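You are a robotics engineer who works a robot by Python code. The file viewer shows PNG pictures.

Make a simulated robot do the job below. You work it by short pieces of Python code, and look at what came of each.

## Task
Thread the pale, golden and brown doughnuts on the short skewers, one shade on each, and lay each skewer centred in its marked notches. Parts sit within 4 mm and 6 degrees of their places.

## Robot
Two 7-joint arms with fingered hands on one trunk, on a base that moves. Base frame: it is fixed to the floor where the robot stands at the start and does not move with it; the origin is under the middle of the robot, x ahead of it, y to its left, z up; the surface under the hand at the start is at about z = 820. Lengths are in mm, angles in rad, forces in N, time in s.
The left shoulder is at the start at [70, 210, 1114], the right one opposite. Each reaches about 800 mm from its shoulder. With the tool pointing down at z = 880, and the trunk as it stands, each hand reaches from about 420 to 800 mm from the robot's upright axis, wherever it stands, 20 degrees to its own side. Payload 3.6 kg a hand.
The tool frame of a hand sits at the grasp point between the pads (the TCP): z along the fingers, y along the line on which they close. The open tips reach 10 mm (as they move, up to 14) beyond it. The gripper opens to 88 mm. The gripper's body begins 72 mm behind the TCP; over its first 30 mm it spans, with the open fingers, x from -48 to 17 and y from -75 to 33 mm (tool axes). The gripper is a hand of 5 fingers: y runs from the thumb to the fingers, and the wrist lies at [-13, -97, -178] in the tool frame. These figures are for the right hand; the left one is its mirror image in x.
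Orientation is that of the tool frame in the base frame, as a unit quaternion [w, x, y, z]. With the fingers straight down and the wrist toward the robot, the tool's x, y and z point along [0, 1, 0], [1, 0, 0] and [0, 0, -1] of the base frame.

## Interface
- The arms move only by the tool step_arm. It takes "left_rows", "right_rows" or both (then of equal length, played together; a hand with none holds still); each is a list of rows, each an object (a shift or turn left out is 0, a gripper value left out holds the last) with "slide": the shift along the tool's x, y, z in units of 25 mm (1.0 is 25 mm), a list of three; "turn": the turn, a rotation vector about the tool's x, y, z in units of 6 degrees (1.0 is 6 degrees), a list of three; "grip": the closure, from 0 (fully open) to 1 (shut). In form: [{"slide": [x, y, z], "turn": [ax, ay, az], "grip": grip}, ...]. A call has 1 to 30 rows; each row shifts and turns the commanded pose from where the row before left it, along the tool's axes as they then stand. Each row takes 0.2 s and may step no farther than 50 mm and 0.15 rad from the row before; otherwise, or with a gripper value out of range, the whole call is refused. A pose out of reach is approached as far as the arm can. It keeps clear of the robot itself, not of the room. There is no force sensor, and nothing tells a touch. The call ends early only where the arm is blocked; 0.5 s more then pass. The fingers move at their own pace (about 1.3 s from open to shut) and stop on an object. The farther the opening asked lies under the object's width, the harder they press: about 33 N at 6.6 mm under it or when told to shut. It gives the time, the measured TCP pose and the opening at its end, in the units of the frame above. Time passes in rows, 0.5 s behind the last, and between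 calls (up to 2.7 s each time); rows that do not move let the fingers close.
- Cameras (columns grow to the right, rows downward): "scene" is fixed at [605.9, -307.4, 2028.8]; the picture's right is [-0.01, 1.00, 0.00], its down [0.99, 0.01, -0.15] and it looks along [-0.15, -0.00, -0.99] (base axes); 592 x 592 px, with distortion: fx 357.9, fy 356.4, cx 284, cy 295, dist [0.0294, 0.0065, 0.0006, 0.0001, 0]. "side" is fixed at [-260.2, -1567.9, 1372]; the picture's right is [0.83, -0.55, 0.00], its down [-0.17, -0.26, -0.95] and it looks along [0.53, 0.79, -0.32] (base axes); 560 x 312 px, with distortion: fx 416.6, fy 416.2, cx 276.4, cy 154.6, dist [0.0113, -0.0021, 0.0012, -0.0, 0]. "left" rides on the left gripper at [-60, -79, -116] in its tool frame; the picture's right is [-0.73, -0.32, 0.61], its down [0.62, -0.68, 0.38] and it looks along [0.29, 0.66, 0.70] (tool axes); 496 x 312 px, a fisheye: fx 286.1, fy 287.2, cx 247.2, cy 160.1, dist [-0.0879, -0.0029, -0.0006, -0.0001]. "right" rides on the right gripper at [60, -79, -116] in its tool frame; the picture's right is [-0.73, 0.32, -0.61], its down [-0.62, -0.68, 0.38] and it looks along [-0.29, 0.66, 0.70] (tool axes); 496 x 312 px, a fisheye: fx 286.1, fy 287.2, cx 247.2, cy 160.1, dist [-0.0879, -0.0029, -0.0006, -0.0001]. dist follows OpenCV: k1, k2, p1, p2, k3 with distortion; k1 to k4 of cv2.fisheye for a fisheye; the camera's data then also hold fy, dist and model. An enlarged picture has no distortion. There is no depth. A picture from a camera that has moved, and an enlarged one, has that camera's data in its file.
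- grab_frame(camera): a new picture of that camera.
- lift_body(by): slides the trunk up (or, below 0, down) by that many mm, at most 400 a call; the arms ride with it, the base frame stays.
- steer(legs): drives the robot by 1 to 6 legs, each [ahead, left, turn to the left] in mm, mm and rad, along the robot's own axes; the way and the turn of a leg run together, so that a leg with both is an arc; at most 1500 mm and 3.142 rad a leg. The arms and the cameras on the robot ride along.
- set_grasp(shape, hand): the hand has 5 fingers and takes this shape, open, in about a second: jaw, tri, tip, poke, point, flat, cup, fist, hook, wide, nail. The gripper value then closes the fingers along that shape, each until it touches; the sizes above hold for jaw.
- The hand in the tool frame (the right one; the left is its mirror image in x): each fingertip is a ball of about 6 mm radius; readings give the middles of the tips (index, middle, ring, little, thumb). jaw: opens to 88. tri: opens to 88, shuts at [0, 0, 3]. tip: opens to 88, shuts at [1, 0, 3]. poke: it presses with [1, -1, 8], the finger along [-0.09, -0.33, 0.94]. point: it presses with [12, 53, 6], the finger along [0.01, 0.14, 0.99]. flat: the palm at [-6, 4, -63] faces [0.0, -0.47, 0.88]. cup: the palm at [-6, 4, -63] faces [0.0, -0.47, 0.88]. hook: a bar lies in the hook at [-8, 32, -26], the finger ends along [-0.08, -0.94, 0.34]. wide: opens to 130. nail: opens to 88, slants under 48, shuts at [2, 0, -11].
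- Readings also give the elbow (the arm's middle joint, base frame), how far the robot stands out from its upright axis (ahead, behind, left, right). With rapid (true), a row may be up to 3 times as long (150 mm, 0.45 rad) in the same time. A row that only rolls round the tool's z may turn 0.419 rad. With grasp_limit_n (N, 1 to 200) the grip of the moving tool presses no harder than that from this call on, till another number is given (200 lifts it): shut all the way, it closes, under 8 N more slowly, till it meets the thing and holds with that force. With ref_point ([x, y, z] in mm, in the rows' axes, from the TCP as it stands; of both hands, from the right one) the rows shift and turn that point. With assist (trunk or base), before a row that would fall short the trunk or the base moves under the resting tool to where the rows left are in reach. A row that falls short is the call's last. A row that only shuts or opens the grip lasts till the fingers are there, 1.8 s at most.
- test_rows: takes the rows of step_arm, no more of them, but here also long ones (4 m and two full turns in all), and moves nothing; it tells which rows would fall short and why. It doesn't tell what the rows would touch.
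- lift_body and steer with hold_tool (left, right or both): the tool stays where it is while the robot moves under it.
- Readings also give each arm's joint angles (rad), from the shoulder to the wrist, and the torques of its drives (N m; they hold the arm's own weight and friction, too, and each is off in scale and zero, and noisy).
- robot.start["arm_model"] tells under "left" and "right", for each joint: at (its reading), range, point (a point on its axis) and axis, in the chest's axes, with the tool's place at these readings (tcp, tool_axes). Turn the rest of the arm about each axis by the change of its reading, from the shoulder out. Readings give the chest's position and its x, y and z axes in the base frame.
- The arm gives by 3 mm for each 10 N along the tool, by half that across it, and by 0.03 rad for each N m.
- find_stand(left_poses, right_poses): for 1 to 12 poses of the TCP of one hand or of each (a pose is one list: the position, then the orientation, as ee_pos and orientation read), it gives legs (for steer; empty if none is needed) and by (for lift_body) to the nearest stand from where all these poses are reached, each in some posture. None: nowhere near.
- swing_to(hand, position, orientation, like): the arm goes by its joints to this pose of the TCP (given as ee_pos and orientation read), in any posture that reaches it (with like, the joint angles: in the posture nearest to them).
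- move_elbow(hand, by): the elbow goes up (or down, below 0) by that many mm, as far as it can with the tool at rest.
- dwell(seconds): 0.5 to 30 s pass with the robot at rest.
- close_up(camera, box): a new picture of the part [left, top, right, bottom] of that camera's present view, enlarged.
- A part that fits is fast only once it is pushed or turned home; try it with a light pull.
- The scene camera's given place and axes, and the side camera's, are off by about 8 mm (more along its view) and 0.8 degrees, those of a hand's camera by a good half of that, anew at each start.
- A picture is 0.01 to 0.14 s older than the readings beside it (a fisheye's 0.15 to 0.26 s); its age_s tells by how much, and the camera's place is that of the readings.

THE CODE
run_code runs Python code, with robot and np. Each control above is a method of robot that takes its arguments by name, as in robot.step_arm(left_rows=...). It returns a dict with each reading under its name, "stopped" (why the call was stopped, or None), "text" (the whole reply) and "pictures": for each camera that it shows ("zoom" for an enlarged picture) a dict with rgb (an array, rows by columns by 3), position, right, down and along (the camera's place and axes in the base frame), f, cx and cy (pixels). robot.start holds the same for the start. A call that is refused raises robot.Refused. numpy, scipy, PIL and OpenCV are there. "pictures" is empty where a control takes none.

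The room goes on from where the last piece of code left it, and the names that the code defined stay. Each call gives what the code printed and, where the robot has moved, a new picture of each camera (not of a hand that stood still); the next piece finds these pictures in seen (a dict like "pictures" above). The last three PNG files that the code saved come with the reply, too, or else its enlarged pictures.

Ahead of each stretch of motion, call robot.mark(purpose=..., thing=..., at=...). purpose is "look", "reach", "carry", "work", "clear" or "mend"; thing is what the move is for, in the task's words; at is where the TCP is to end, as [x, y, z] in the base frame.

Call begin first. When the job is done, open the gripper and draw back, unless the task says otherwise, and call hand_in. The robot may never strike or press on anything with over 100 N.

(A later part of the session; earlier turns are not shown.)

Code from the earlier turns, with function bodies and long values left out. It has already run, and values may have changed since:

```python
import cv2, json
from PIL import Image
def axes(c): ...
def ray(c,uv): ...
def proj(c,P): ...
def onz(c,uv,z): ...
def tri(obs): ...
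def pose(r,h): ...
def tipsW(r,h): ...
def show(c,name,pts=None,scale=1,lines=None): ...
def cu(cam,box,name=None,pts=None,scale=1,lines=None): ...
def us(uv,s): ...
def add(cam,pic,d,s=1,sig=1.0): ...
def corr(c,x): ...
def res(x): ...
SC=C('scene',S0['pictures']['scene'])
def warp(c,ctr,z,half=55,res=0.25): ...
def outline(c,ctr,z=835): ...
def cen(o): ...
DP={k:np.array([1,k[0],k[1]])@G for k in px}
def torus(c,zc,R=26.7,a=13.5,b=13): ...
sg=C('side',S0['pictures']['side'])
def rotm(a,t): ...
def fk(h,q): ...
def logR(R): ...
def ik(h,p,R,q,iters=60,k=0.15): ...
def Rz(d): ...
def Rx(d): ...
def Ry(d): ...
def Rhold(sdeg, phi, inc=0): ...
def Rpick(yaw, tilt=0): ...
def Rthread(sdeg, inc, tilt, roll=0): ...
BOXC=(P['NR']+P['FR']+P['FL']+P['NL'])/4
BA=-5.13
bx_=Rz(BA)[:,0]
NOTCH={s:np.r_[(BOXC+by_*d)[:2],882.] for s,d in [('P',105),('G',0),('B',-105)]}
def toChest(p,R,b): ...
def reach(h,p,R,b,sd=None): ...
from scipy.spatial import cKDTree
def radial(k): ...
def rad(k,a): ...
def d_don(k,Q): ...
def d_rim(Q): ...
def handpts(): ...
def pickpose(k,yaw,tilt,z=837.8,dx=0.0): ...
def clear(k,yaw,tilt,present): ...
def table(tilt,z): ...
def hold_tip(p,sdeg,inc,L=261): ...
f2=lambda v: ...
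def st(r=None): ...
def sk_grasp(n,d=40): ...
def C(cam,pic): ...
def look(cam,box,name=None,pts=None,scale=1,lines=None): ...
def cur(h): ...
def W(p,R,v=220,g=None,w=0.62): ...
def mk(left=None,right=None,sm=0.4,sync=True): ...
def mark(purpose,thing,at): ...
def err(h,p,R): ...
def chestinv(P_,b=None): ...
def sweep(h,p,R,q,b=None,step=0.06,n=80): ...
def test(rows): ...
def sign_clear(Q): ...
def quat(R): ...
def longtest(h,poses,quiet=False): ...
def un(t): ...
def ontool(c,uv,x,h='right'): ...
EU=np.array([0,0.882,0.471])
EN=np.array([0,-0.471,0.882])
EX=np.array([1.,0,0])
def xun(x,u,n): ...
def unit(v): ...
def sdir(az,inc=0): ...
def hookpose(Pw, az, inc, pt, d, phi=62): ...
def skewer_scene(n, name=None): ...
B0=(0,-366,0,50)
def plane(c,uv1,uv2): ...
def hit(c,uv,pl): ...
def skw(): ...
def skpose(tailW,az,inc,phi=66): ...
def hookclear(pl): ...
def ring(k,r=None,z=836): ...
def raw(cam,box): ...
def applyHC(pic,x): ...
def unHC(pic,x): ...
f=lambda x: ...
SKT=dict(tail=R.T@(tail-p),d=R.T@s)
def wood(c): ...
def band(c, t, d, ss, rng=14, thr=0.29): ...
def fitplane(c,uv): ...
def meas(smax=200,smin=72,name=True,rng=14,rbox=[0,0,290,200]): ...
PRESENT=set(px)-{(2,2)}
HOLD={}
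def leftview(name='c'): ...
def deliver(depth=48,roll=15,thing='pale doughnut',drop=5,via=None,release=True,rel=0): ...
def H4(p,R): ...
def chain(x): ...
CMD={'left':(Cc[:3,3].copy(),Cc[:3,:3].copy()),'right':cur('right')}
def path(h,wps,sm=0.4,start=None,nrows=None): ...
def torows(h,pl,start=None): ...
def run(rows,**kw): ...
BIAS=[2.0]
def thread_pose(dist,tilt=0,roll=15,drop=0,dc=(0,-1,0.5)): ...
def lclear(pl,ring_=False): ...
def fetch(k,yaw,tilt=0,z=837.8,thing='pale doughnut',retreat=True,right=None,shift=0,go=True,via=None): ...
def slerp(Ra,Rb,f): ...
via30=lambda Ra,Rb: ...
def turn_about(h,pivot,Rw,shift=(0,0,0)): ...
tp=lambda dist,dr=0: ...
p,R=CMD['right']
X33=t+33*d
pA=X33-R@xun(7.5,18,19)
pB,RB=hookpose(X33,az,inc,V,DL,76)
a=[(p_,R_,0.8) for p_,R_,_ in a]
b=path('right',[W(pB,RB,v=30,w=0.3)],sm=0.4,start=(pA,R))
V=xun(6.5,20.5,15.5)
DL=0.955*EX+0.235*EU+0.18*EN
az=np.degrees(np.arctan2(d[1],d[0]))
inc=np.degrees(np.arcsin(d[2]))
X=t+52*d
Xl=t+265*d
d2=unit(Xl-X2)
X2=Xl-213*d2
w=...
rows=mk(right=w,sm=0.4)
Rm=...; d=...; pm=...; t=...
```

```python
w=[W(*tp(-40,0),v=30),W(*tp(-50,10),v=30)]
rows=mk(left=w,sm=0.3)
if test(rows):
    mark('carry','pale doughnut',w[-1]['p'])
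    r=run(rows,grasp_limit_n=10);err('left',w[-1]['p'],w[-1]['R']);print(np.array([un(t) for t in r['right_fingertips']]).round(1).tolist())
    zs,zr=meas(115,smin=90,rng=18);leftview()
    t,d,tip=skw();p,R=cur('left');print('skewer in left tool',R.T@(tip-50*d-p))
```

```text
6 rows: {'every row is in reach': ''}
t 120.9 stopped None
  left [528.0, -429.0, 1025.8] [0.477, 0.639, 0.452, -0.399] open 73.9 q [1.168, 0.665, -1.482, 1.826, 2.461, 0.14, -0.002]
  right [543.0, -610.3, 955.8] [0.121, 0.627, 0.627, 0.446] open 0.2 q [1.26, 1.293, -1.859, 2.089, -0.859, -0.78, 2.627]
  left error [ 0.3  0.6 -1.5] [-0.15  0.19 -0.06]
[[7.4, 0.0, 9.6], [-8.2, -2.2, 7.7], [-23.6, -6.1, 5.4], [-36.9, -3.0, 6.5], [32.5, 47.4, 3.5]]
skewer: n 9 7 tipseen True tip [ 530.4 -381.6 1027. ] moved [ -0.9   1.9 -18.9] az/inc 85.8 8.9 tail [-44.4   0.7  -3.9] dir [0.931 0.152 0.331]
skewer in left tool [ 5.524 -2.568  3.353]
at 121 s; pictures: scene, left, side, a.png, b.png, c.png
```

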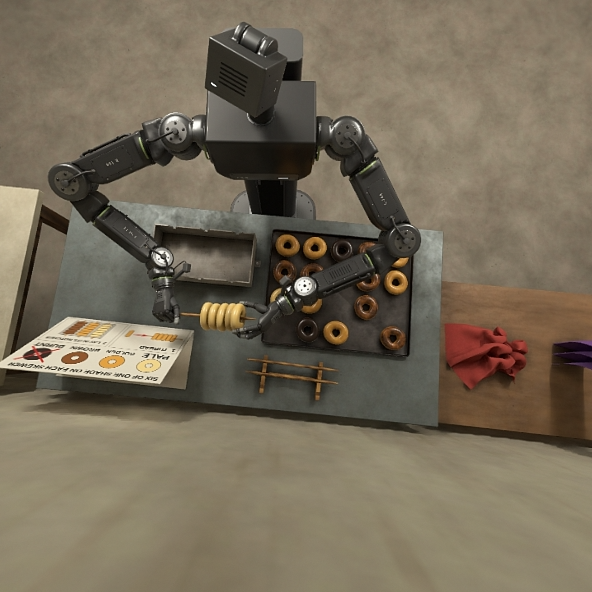

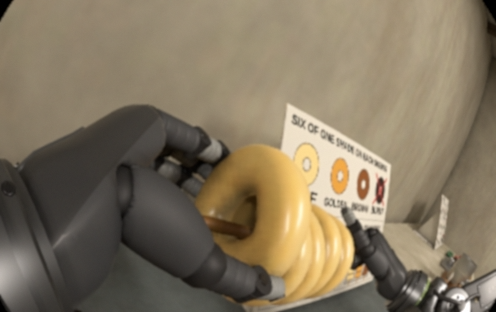

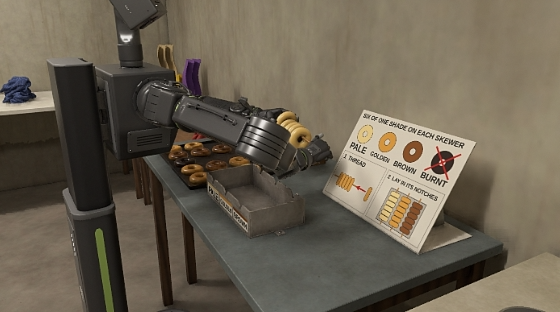

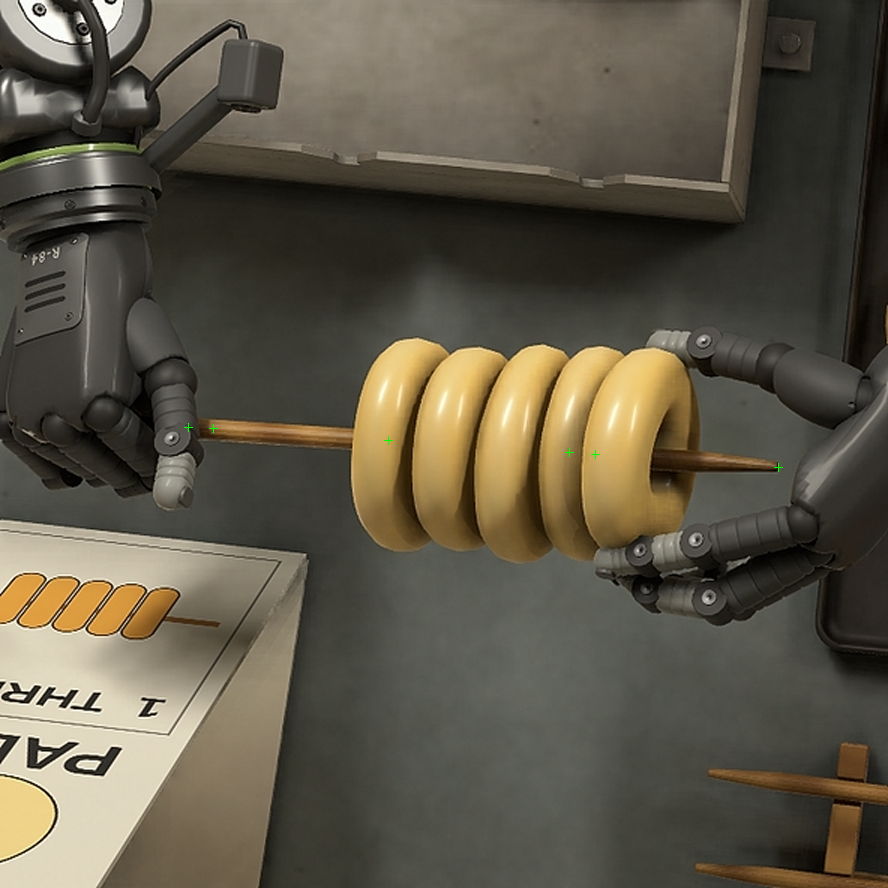

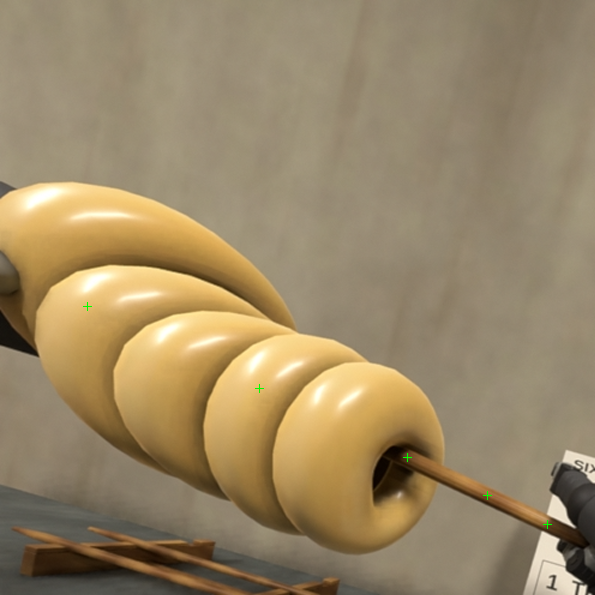

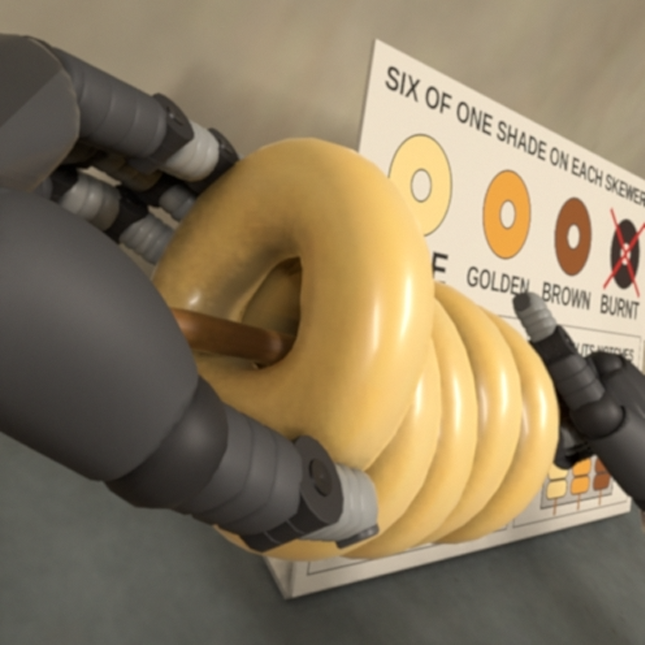

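```python
w=[W(*tp(-50,10),v=20)]
rows=mk(left=w,sm=0.3)
if test(rows):
    r=run(rows,grasp_limit_n=10);err('left',w[-1]['p'],w[-1]['R']);print(np.array([un(t) for t in r['right_fingertips']]).round(1).tolist())
    zs,zr=meas(115,smin=90,rng=18);leftview()
    t,d,tip=skw();p,R=cur('left');print('skewer in left tool',R.T@(tip-50*d-p))
```

```text
6 rows: {'every row is in reach': ''}
t 122.5 stopped None
  left [524.1, -428.7, 1011.5] [0.499, 0.621, 0.441, -0.414] open 73.9 q [0.948, 0.63, -1.283, 1.791, 2.335, 0.066, -0.005]
  right [543.0, -610.2, 955.9] [0.122, 0.628, 0.626, 0.446] open 0.2 q [1.26, 1.293, -1.859, 2.089, -0.859, -0.78, 2.625]
  left error [-2.6 -0.3  1.1] [ 0.24  0.04 -0.08]
[[6.5, -1.3, 9.3], [-8.2, -2.2, 7.7], [-22.3, -6.4, 4.0], [-37.2, -3.8, 5.5], [32.1, 47.8, 4.2]]
skewer: n 9 7 tipseen True tip [ 525.8 -380.9 1024.3] moved [-5.3  0.5 -2.8] az/inc 86.7 8.3 tail [-44.6   1.4  -4.2] dir [0.933 0.131 0.336]
skewer in left tool [-5.778  0.557  0.779]
at 122 s; pictures: scene, left, side, a.png, b.png, c.png
```

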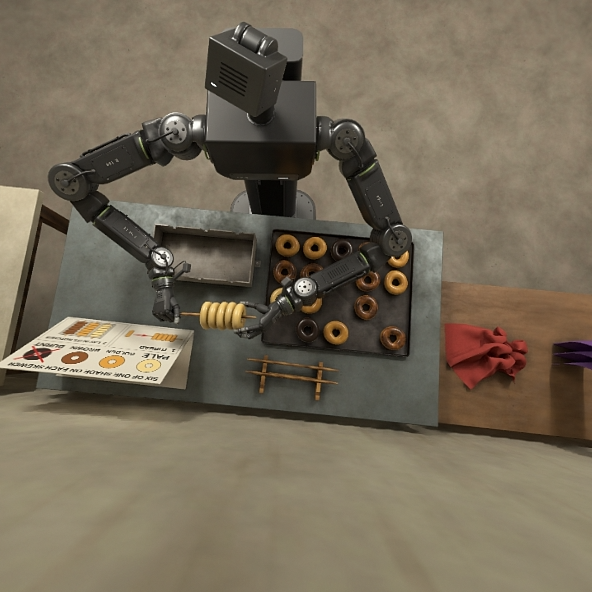

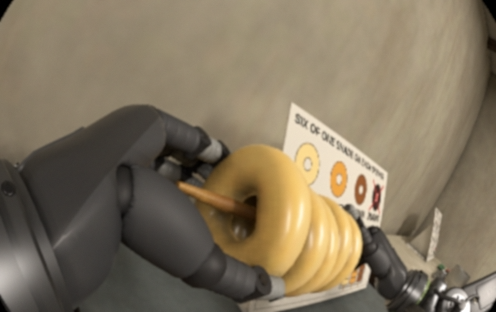

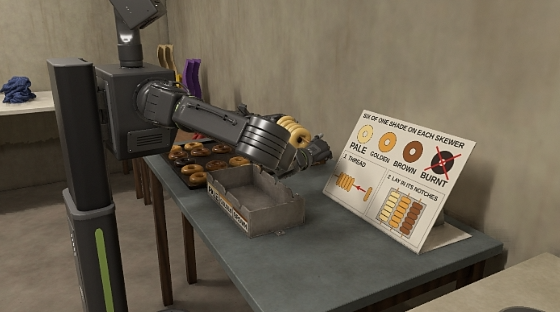

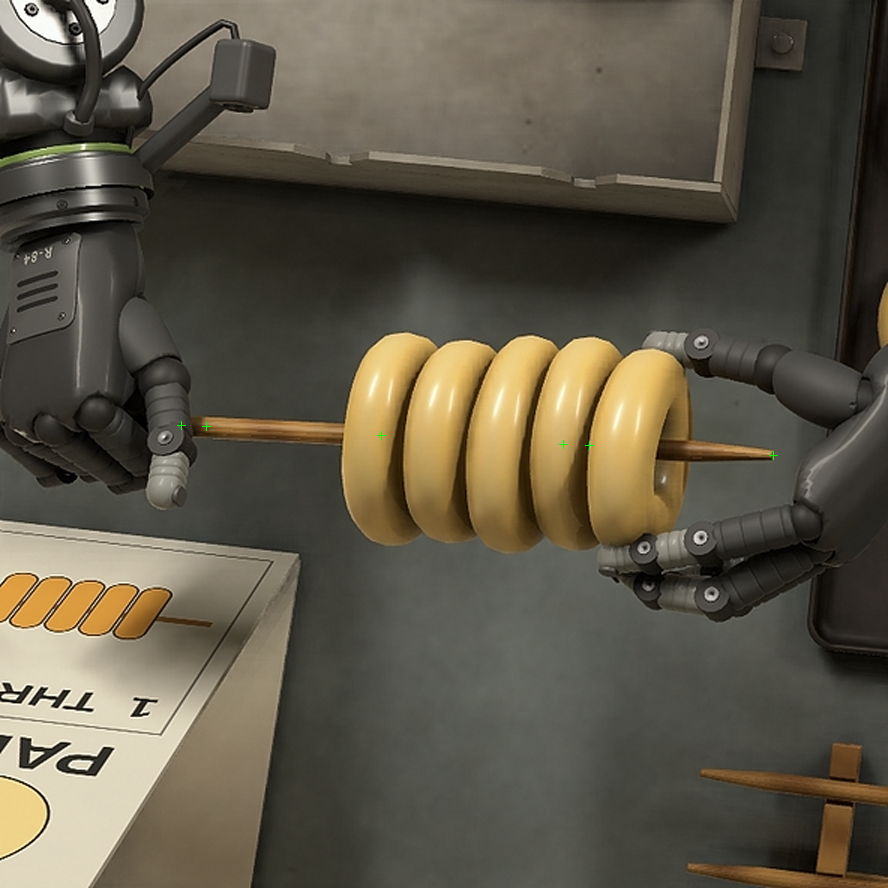

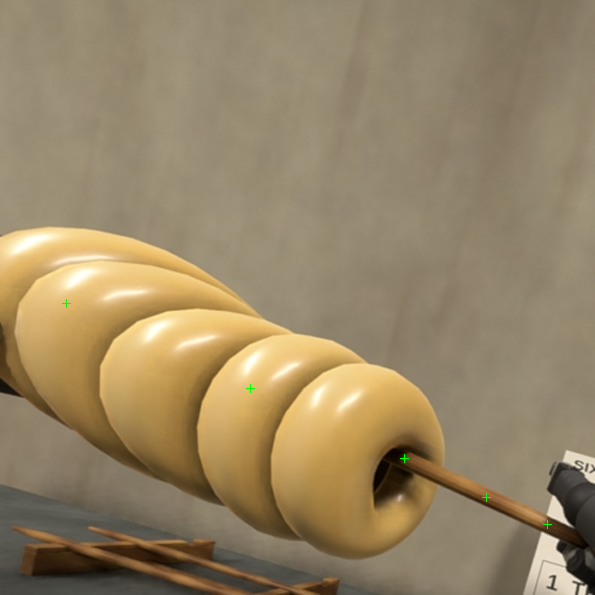

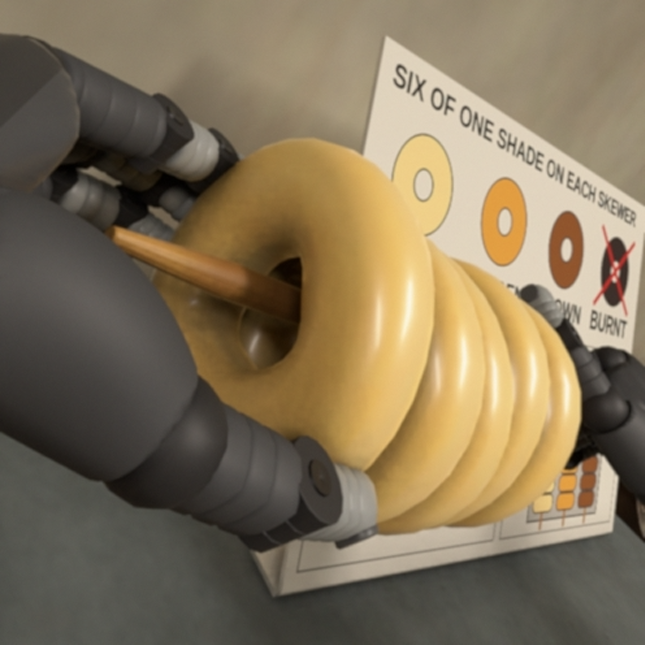

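```python
mark('clear','pale doughnut',CMD['left'][0])
r=run({'left_rows':[{'grip':0.0}]},grasp_limit_n=10);print(np.array([un(t) for t in r['right_fingertips']]).round(1).tolist())
zs,zr=meas(115,smin=90,rng=18);leftview()
t,d,tip=skw();p,R=cur('left');print('skewer in left tool',R.T@(tip-50*d-p))
for y in(-56,-50,-42,-36):print(y,np.round(clear((2,0),y,15,PRESENT),1))
```

```text
t 123.9 stopped None
  left [524.0, -429.0, 1011.6] [0.499, 0.621, 0.44, -0.414] open 82.5 q [0.948, 0.628, -1.283, 1.791, 2.337, 0.068, -0.005]
  right [543.1, -610.2, 955.7] [0.121, 0.626, 0.628, 0.446] open 0.2 q [1.26, 1.293, -1.859, 2.089, -0.859, -0.78, 2.623]
[[6.5, -1.3, 9.3], [-8.2, -2.2, 7.7], [-22.3, -6.4, 4.0], [-37.2, -3.8, 5.5], [32.1, 47.8, 4.2]]
skewer: n 9 7 tipseen True tip [ 525.  -380.5 1020.6] moved [ 0.4  0.5 -3.3] az/inc 86.9 7.7 tail [-44.6   0.9  -3.9] dir [0.93  0.13  0.345]
skewer in left tool [-2.718 -0.912  0.699]
-56 [ 1.9 17.   4.8]
-50 [ 2.  20.7  7.9]
-42 [ 2.1 14.1 12.6]
-36 [ 2.2  9.6 16.6]
at 124 s; pictures: scene, left, side, a.png, b.png, c.png
```

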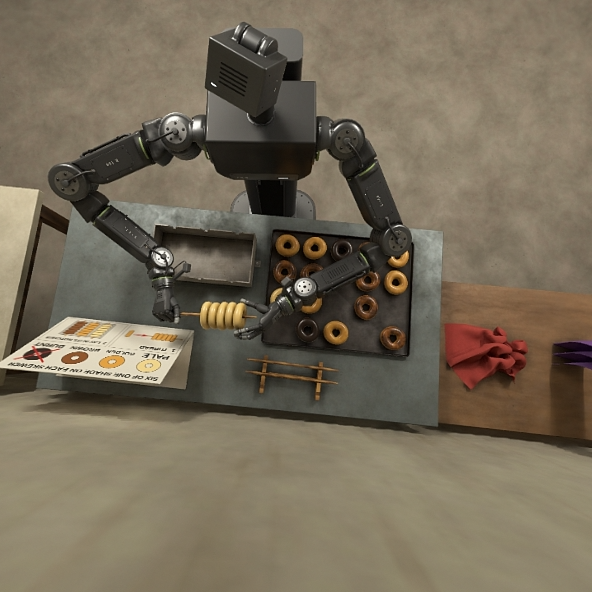

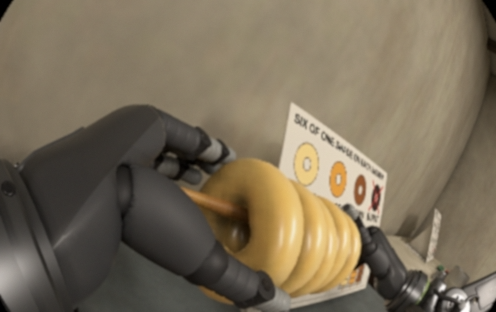

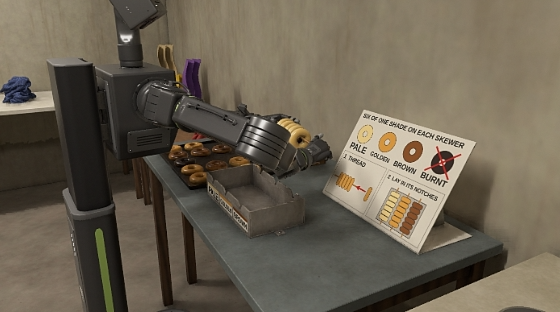

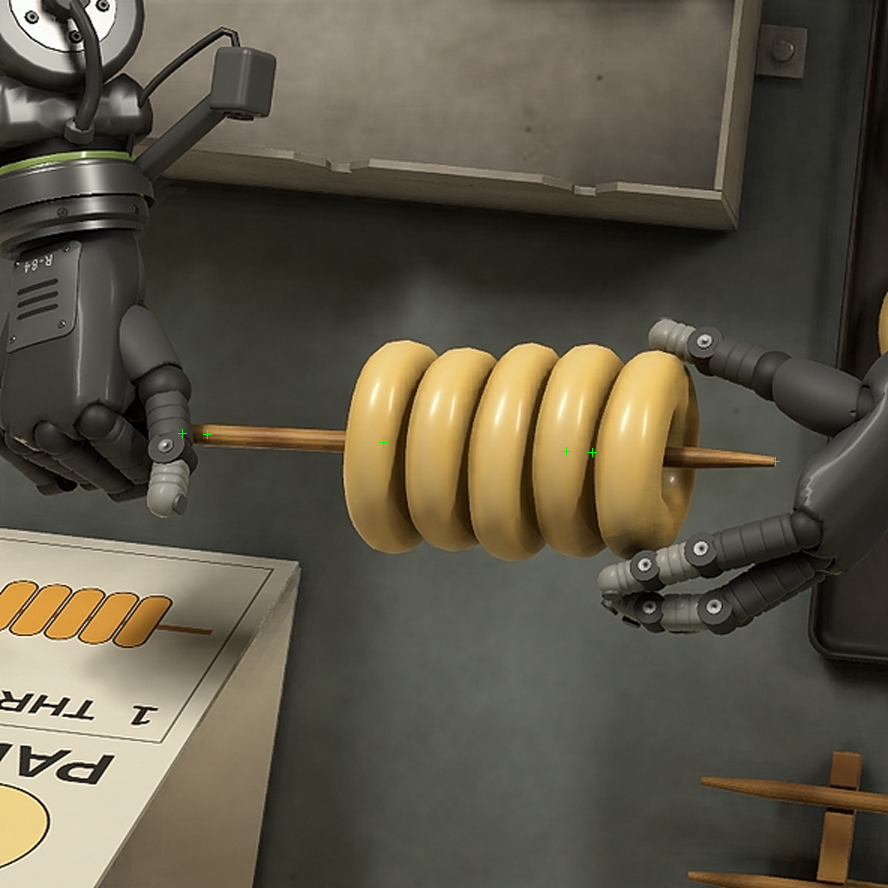

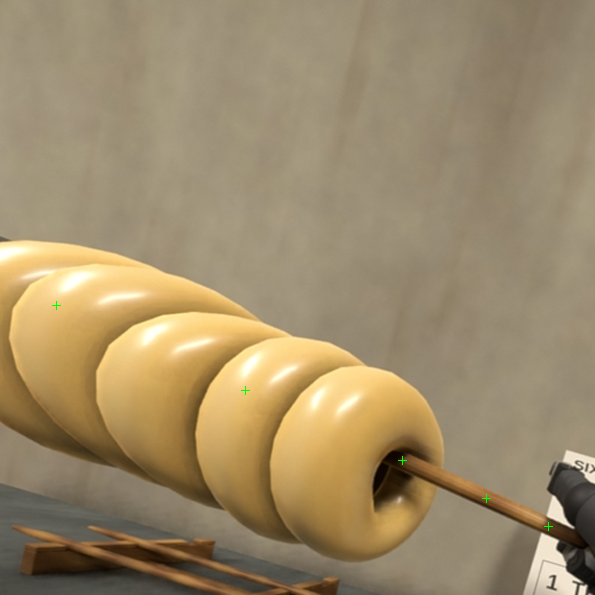

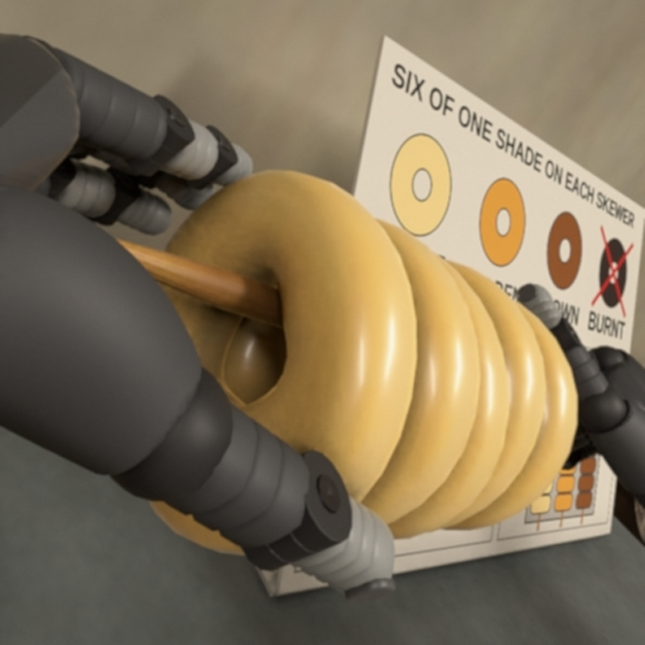

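```python
def retreat_wps():
    t,d,tip=skw();p,R=CMD['left'];dn=unit(np.array([0,0,-1.])+d*d[2])
    dcW=R@np.array([2.0,0,0]);s_=(p-tip)@d;c=tip+d*s_+dn*9.5-dcW+d*(dcW@d)
    return [W(c+4*d,R,v=45),W(c+d*(28-s_),R,v=170)]
def fetch(k,yaw,tilt=0,z=838.0,thing='pale doughnut',retreat=True,right=None,shift=0,go=True,via=None):
    pk,Rk=pickpose(k,yaw,tilt,z);pk=pk+shift*Rz(yaw)[:,0]
    w=retreat_wps() if retreat else []
    if via is not None: w.append(via(w[-1]['R'] if w else CMD['left'][1],Rk))
    w+=[W(pk+[0,0,62],Rk,v=230,w=0.7),W(pk+[0,0,20],Rk,v=150),W(pk,Rk,v=75)]
    rows=mk(left=w,right=right)
    print('clearance own/others/rim',np.round(clear(k,yaw,tilt,PRESENT),1),'skewer',lclear(path('left',w)))
    for h in rows: rows[h]+=[{},{'grip':1.0},{}] if h=='left_rows' else [{},{},{}]
    if not test(rows) or not go: return None
    mark('reach',thing,pk)
    r=run(rows,grasp_limit_n=10) if right is None else run(rows)
    err('left',pk,Rk);print(' tips',r['left_fingertips']);print(' right tips',np.array([un(t) for t in r['right_fingertips']]).round(1).tolist())
    p,R=cur('left');HOLD.update(k=k,tilt=tilt,dc=R.T@(np.r_[DP[k],836]-p),R=R,p=p);PRESENT.discard(k);print(' dc',HOLD['dc'])
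    return r
r=fetch((2,0),-45,15,z=839.0,via=lambda Ra,Rb:W([490,-305,965],slerp(Ra,Rb,0.5),w=0.7))
if r: zs,zr=meas(115,smin=90,rng=18);leftview()
```

```text
clearance own/others/rim [ 2.  16.5 10.8] skewer [3, 2, 19, 45, 50, 45, 47, 54, 64, 62, 64, 68, 71, 83, 93, 100, 103]
20 rows: {'every row is in reach': ''}
t 128.8 stopped None
  left [447.4, -308.0, 839.7] [0.051, 0.917, 0.378, -0.12] open 74.6 q [1.377, 0.796, -1.857, 1.943, 1.147, -0.545, 0.607]
  right [543.0, -610.2, 955.7] [0.121, 0.627, 0.628, 0.445] open 0.2 q [1.253, 1.288, -1.861, 2.082, -0.869, -0.785, 2.632]
  left error [-0.9  1.3  0.7] [-0.1  -0.13 -0.17]
 tips [[-5.4, 46.0, 3.5], [9.4, 41.4, 2.8], [22.7, 37.9, 0.5], [34.9, 40.1, -11.9], [-0.6, -41.2, 2.7]]
 right tips [[6.5, -1.3, 9.3], [-8.2, -2.2, 7.7], [-22.3, -6.4, 4.0], [-37.2, -3.8, 5.5], [32.1, 47.8, 4.2]]
 dc [0.696 1.588 3.649]
skewer: n 9 7 tipseen True tip [ 524.6 -380.3 1020.4] moved [-0.8  0.  -0. ] az/inc 87.0 7.7 tail [-44.6   0.9  -3.9] dir [0.93  0.127 0.344]
at 129 s; pictures: scene, left, side, a.png, b.png, c.png
```

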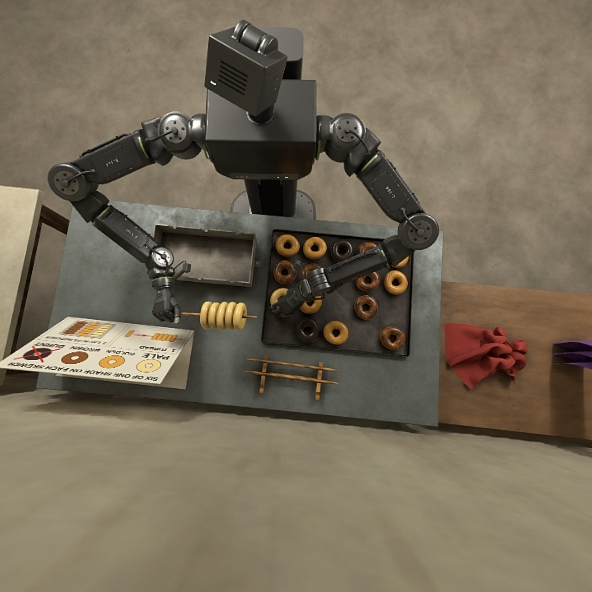

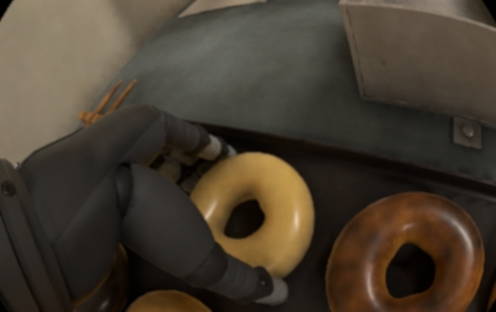

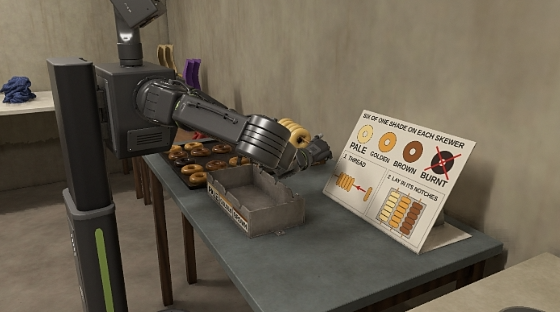

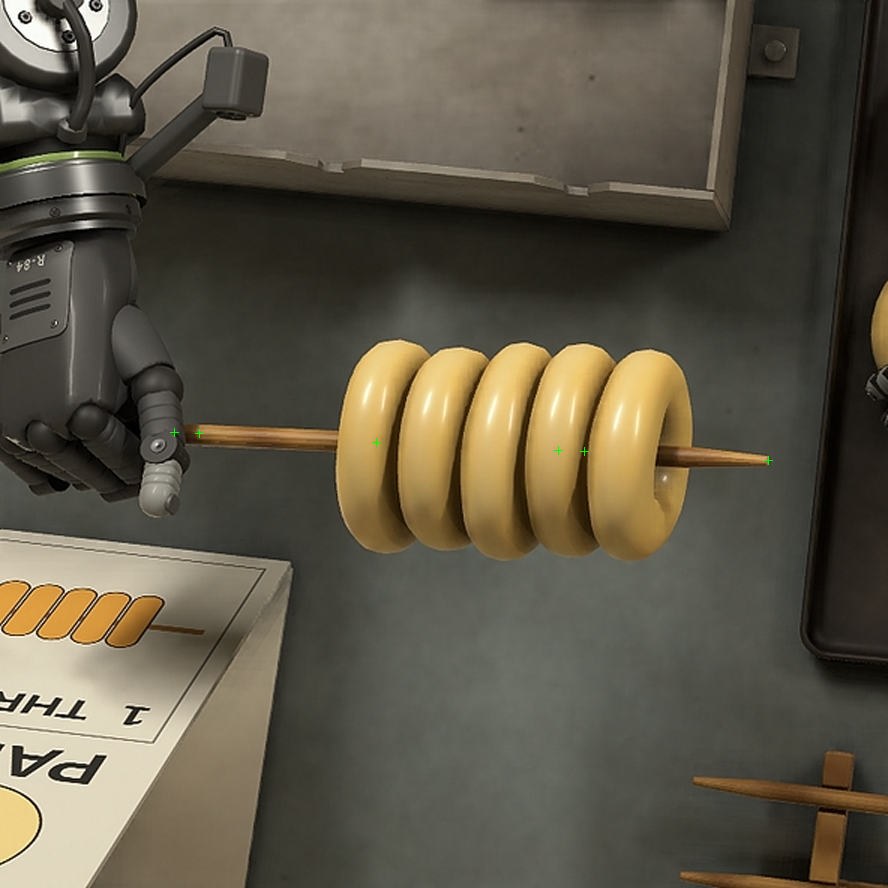

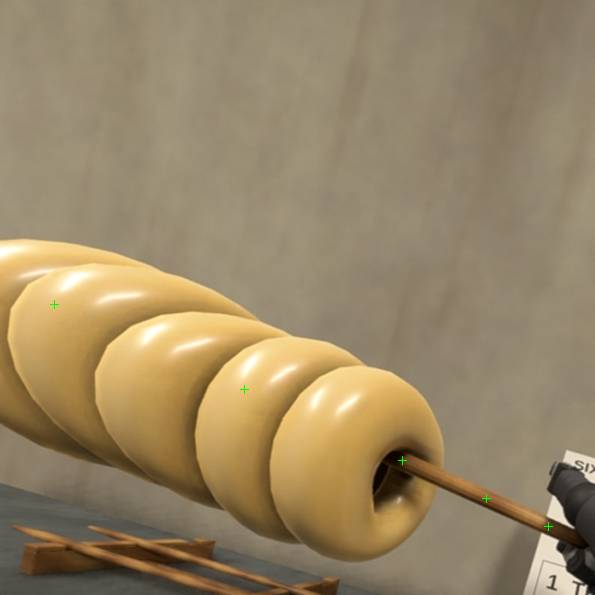

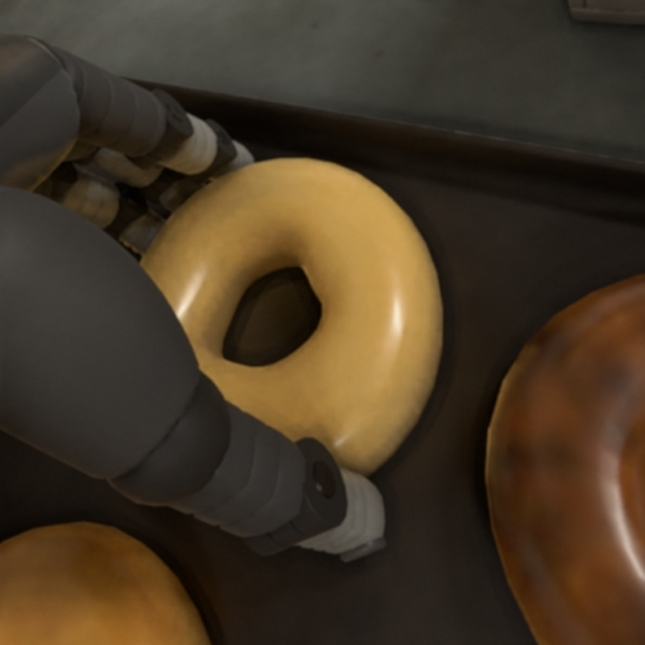

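```python
def deliver(depth=48,roll=10,thing='pale doughnut',drop=8,via=None,release=True,rel=0):
    dc=np.array([HOLD['dc'][0],0,HOLD['dc'][2]]);tl=HOLD['tilt']+rel
    p,R=CMD['left'];tp=lambda dist,dr=0:thread_pose(dist,tl,roll,dr,dc)
    w=[W(p+[0,0,42],R,v=160)]
    if via is not None: w.append(W(via,slerp(R,tp(72)[1],0.5),w=0.7))
    w+=[W(*tp(70),v=230,w=0.7),W(*tp(20),v=130),W(*tp(-12,2),v=85)]
    if depth>55: w.append(W(*tp(-45,drop-1),v=85))
    w.append(W(*tp(-depth,drop),v=80))
    rows=mk(left=w);print('skewer',lclear(path('left',w),True))
    if release: rows['left_rows']+=[{},{'grip':0.0}]
    if len(rows['left_rows'])>30: print('too long',len(rows['left_rows']));return None
    if not test(rows): return None
    mark('carry',thing,tp(-depth,drop)[0])
    r=run(rows,grasp_limit_n=10);err('left',*tp(-depth,drop));print(' right tips',np.array([un(t) for t in r['right_fingertips']]).round(1).tolist())
    return r
BIAS[0]=1.0
r=deliver(depth=90,roll=5,rel=3,via=[490,-290,955])
if r:
    t,d,tip=skw()
    u,v=proj(SC,t+175*d);zs=look('scene',[u-58,v-58,u+58,v+58],'a',np.array([t+d*s_ for s_ in(70,80,150,221,231,301)]),1.5)
    zr=look('right',[0,0,330,230],'b',np.array([t+d*s_ for s_ in(70,80,90,150,221,301)]),1.5);leftview()
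```

```text
skewer [97, 88, 80, 78, 79, 76, 76, 76, 69, 64, 64, 69, 74, 66, 50, 39, 21, 5, 0, 0, 0, 0, 0, 0]
26 rows: {'every row is in reach': ''}
t 135.4 stopped None
  left [521.0, -463.8, 999.6] [0.545, 0.49, 0.413, -0.541] open 85.7 q [0.531, 0.326, -0.867, 1.655, 2.281, -0.126, -0.037]
  right [543.1, -610.4, 955.6] [0.121, 0.627, 0.627, 0.446] open 0.2 q [1.257, 1.292, -1.859, 2.086, -0.864, -0.784, 2.628]
  left error [-0.3  1.1 -1. ] [-0.17 -0.04 -0.03]
 right tips [[6.5, -1.3, 9.3], [-8.2, -2.2, 7.7], [-22.3, -6.4, 4.0], [-37.2, -3.8, 5.5], [39.2, 46.6, 5.3]]
at 135 s; pictures: scene, left, side, a.png, b.png, c.png
```

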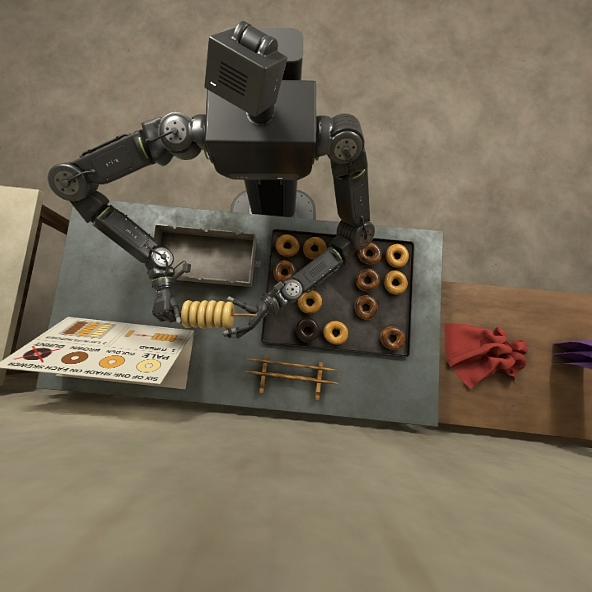

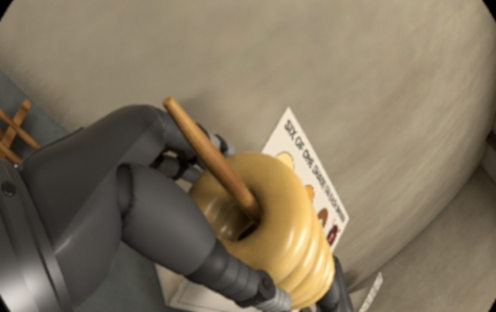

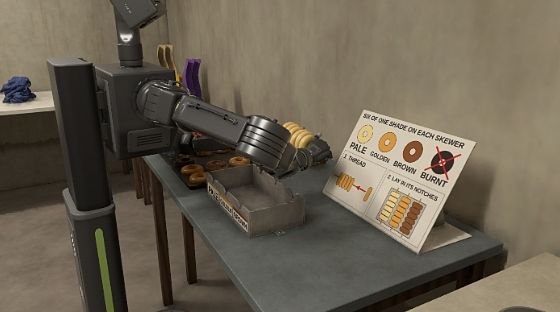

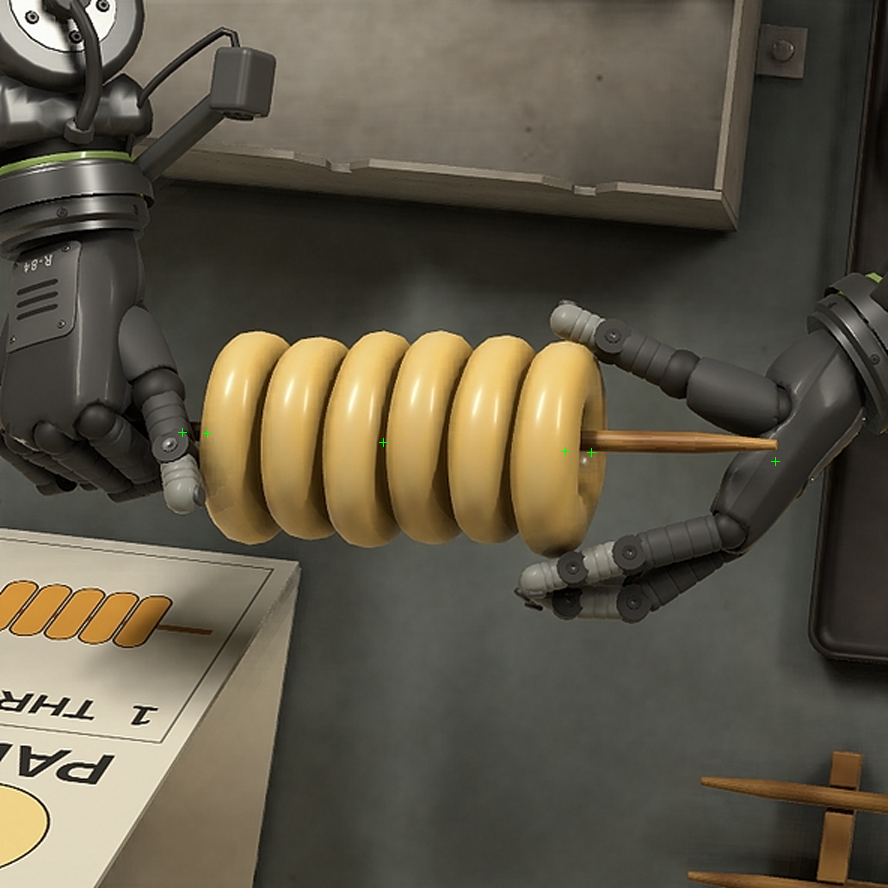

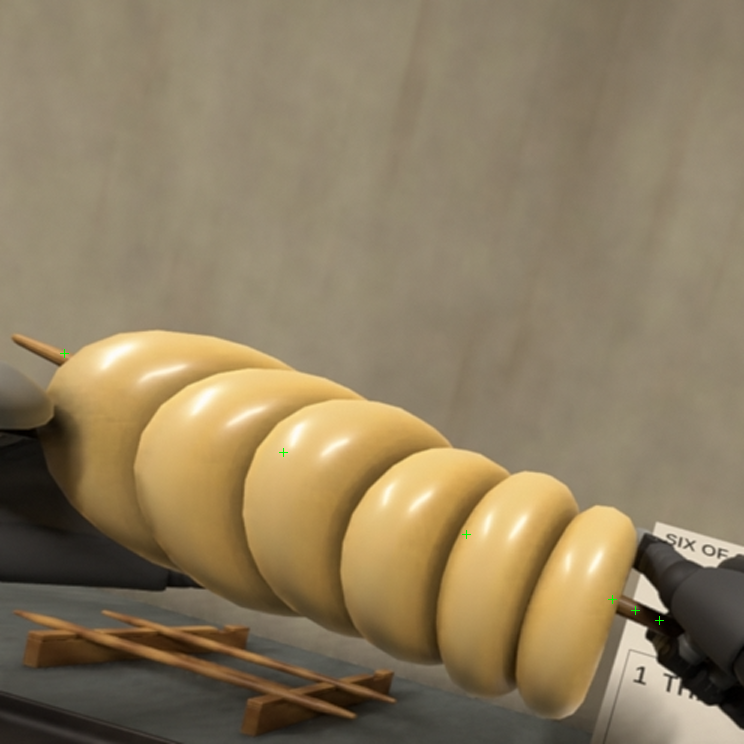

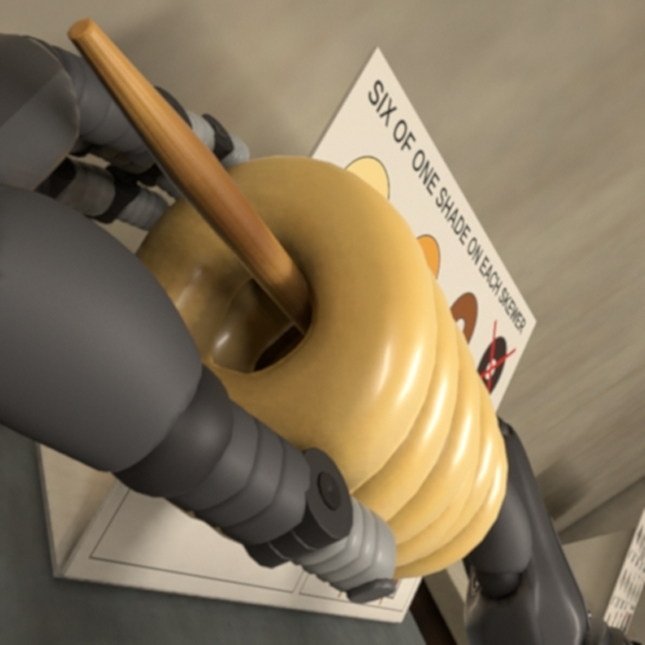

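```python
zl=leftview(None)
def set_tip(tipW,s0=55):
    t,d,_=skw();X=t+s0*d;d2=unit(tipW-X);p,R=cur('right');SKT.update(tail=R.T@(tipW-301*d2-p),d=R.T@d2)
    print('tip',tipW.round(1),'az/inc',np.degrees(np.arctan2(d2[1],d2[0])).round(1),np.degrees(np.arcsin(d2[2])).round(1),'tail',un(SKT['tail']).round(1),'dir',(np.c_[EX,EU,EN].T@SKT['d']).round(3))
print(tri([(zs,us((778,444),1.5)),(zr,us((14,338),1.5))]),tri([(zs,us((778,444),1.5)),(zl,us((80,25),1.3))]))
tipW=tri([(zs,us((778,444),1.5)),(zr,us((14,338),1.5)),(zl,us((80,25),1.3))])[0];set_tip(tipW)
def tor(c,ax,R=26.7,a=13.5,b=11.3):
    ax=unit(ax);e1=unit(np.cross(ax,[0,0,1]));e2=np.cross(ax,e1)
    t_,s_=np.meshgrid(np.linspace(0,2*np.pi,72),np.linspace(0,2*np.pi,36));t_=t_.ravel()[:,None];s_=s_.ravel()[:,None]
    return c+(R+a*np.cos(s_))*(np.cos(t_)*e1+np.sin(t_)*e2)+b*np.sin(s_)*ax
def hull(c,Q):
    uv=proj(c,Q).astype(np.float32);return cv2.convexHull(uv)[:,0]
def draw_stack(c,name,s1,scale=1.5,pitch=22.1,inc=None,drop=10):
    t,d,tip=skw();dn=unit(np.array([0,0,-1.])+d*d[2]);ax=d if inc is None else sdir(np.degrees(np.arctan2(d[1],d[0])),inc)
    im=cv2.resize(c['rgb'],None,fx=scale,fy=scale,interpolation=cv2.INTER_CUBIC)
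    for i in(0,5):
        h=(hull(c,tor(t+d*(s1+i*pitch)+dn*drop,ax))+0.5)*scale-0.5;cv2.polylines(im,[np.round(h*16).astype(np.int32)],True,(0,255,255),1,cv2.LINE_AA,4)
    Image.fromarray(im).save(name+'.png')
draw_stack(zs,'a',100);draw_stack(zr,'b',100)
```

```text
(array([ 517.806, -379.333, 1018.532]), [0.7, 0.7]) (array([ 518.754, -379.256, 1020.072]), [0.4, 0.4])
tip [ 518.2 -378.9 1019.4] az/inc 88.5 7.4 tail [-43.7   2.6  -3.3] dir [0.935 0.099 0.342]
at 135 s; pictures: a.png, b.png
```

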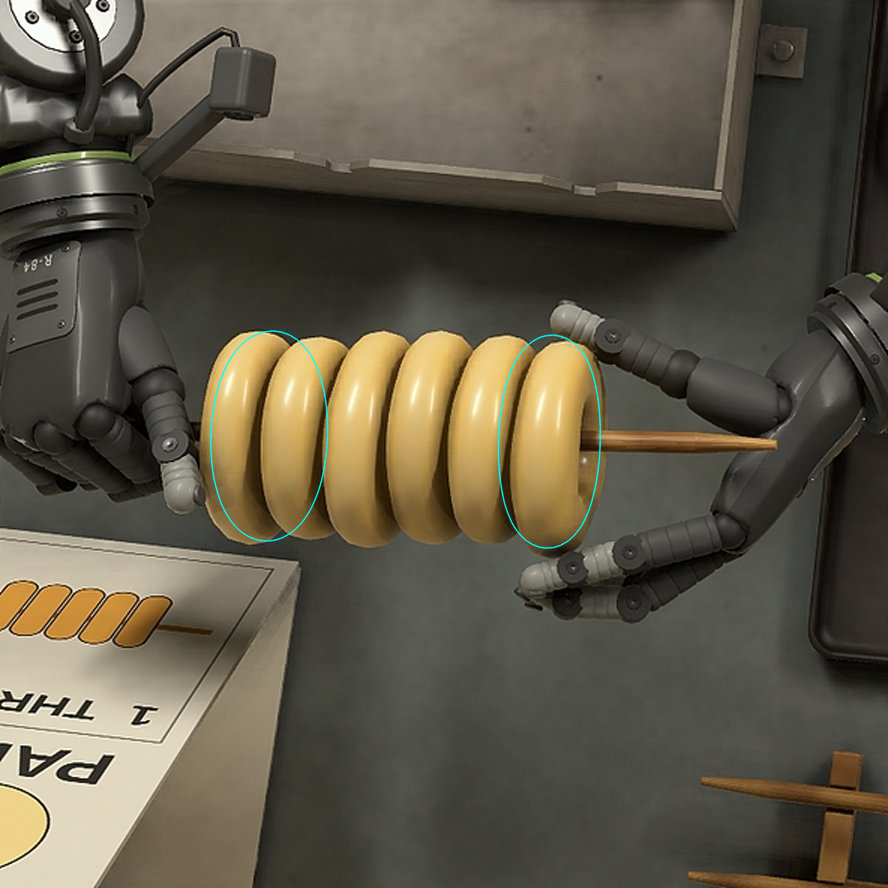

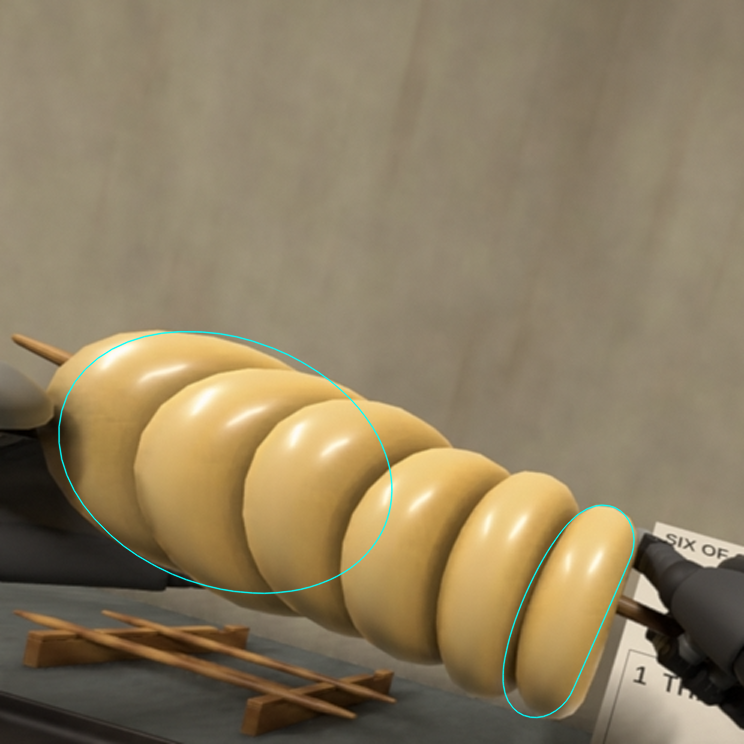

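```python
RP=[((39,47,5),7),((39,30,5),8.5),((37,20,4),8.5),((36,12,3),8.5),((32,-5,1),10),((29,-15,0),11),((25,-25,-2),12),((15,-45,-2),13),((7,30,24),8),((7,8,26),8),((60,-98,-8),18),((50,-96,-12),8),((40,-95,-15),8),((30,-93,-19),8),((20,-92,-22),8),((-37,20,20),8),((-40,0,25),8)]
RP+=[((-13+36*np.cos(a),-85+6*np.sin(a),-26+36*np.sin(a)),2) for a in np.linspace(0,2*np.pi,12,endpoint=False)]
RPT=np.array([xun(*p_) for p_,_ in RP]);RPR=np.array([r_ for _,r_ in RP])
yy=np.arange(-164.5,165,1.0)
def walltop(y):
    dd=np.min(np.abs(y[:,None]-np.array([-105,0,105])),axis=1)
    return np.where(dd<5,878,np.minimum(897.6,887.6+(dd-5)*10/12))
WP=[np.c_[np.full(len(yy),x),yy,walltop(yy)-dz] for x in(-83.8,-80.8,80.8,83.8) for dz in(0,6,12,20,30)]
xx=np.arange(-83,84,1.0);WP+=[np.c_[xx,np.full(len(xx),y),np.full(len(xx),897.6-dz)] for y in(-164.5,-161.5,161.5,164.5) for dz in(0,6,12,20,30)]
WPW=np.concatenate(WP)@Rz(BA).T+[BOXC[0],BOXC[1],0];WT=cKDTree(WPW)
def boxclear(p,R): 
    dd=WT.query(p+RPT@R.T)[0]-RPR;return round(float(dd.min()),1),int(dd.argmin())
def laypose(s_,h=0,inc=0,phi=66,off=0):
    # h: height of the skewer over its seat at the far wall; off: shift toward the far side
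    X=NOTCH[s_]+(82.3+off)*bx_+[0,0,h];return skpose(X-68.2*sdir(180+BA,inc),180+BA,inc,phi)
for ph in(50,56,62,68,74): print(ph,[(h,boxclear(*laypose('P',h,-np.degrees(h/164),ph))) for h in(0,5,10)],round(reach('right',*laypose('P',0,0,ph),B0)[0],2),round(reach('right',*laypose('B',0,0,ph),B0)[0],2))
t,d,tip=skw()
def carry_wps(s_,ph,ph2=64,zmid=0):
    t,d,tip=skw();az=np.degrees(np.arctan2(d[1],d[0]));X0=t+55*d
    pe,Re=laypose(s_,82,3,ph2,2);Xe=pe+Re@(SKT['tail']+55*SKT['d']);w=[]
    for f,fa,phi in[(0.1,0.08,ph),(0.55,0.55,ph)]:
        X=X0+f*(Xe-X0)+[0,0,zmid];a_=az+fa*(180+BA-az);w.append(W(*skpose(X-55*sdir(a_,7),a_,7,phi),v=90,w=0.42))
    return w+[W(pe,Re,v=90,w=0.42)]
for ph in(48,54,60):
  for zm in(0,30):
    w=carry_wps('P',ph,62,zm);rows=mk(right=w,sm=0.8);print(ph,zm,hookclear(path('right',w)),end=' ');test(rows)
```

```text
50 [(0, (-10.1, 5)), (5, (-6.8, 6)), (10, (-3.2, 6))] 0.18 -0.54
56 [(0, (-8.4, 5)), (5, (-3.9, 6)), (10, (-0.2, 8))] 0.21 -0.31
62 [(0, (-5.6, 5)), (5, (-0.5, 5)), (10, (-0.2, 8))] 0.23 -0.13
68 [(0, (-2.9, 5)), (5, (-0.4, 8)), (10, (0.4, 8))] 0.24 0.01
74 [(0, (-0.6, 5)), (5, (0.1, 8)), (10, (0.5, 8))] 0.25 0.03
48 0 ('sign', np.float64(76.0), 'zmin', np.float64(931.0)) 24 rows: {'every row is in reach': ''}
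48 30 ('sign', np.float64(78.0), 'zmin', np.float64(931.0)) 24 rows: {'every row is in reach': ''}
54 0 ('sign', np.float64(76.0), 'zmin', np.float64(931.0)) 24 rows: {'every row is in reach': ''}
54 30 ('sign', np.float64(77.0), 'zmin', np.float64(931.0)) 24 rows: {'every row is in reach': ''}
60 0 ('sign', np.float64(76.0), 'zmin', np.float64(931.0)) 25 rows: {'every row is in reach': ''}
60 30 ('sign', np.float64(77.0), 'zmin', np.float64(931.0)) 25 rows: {'every row is in reach': ''}
at 135 s; pictures: scene, side
```

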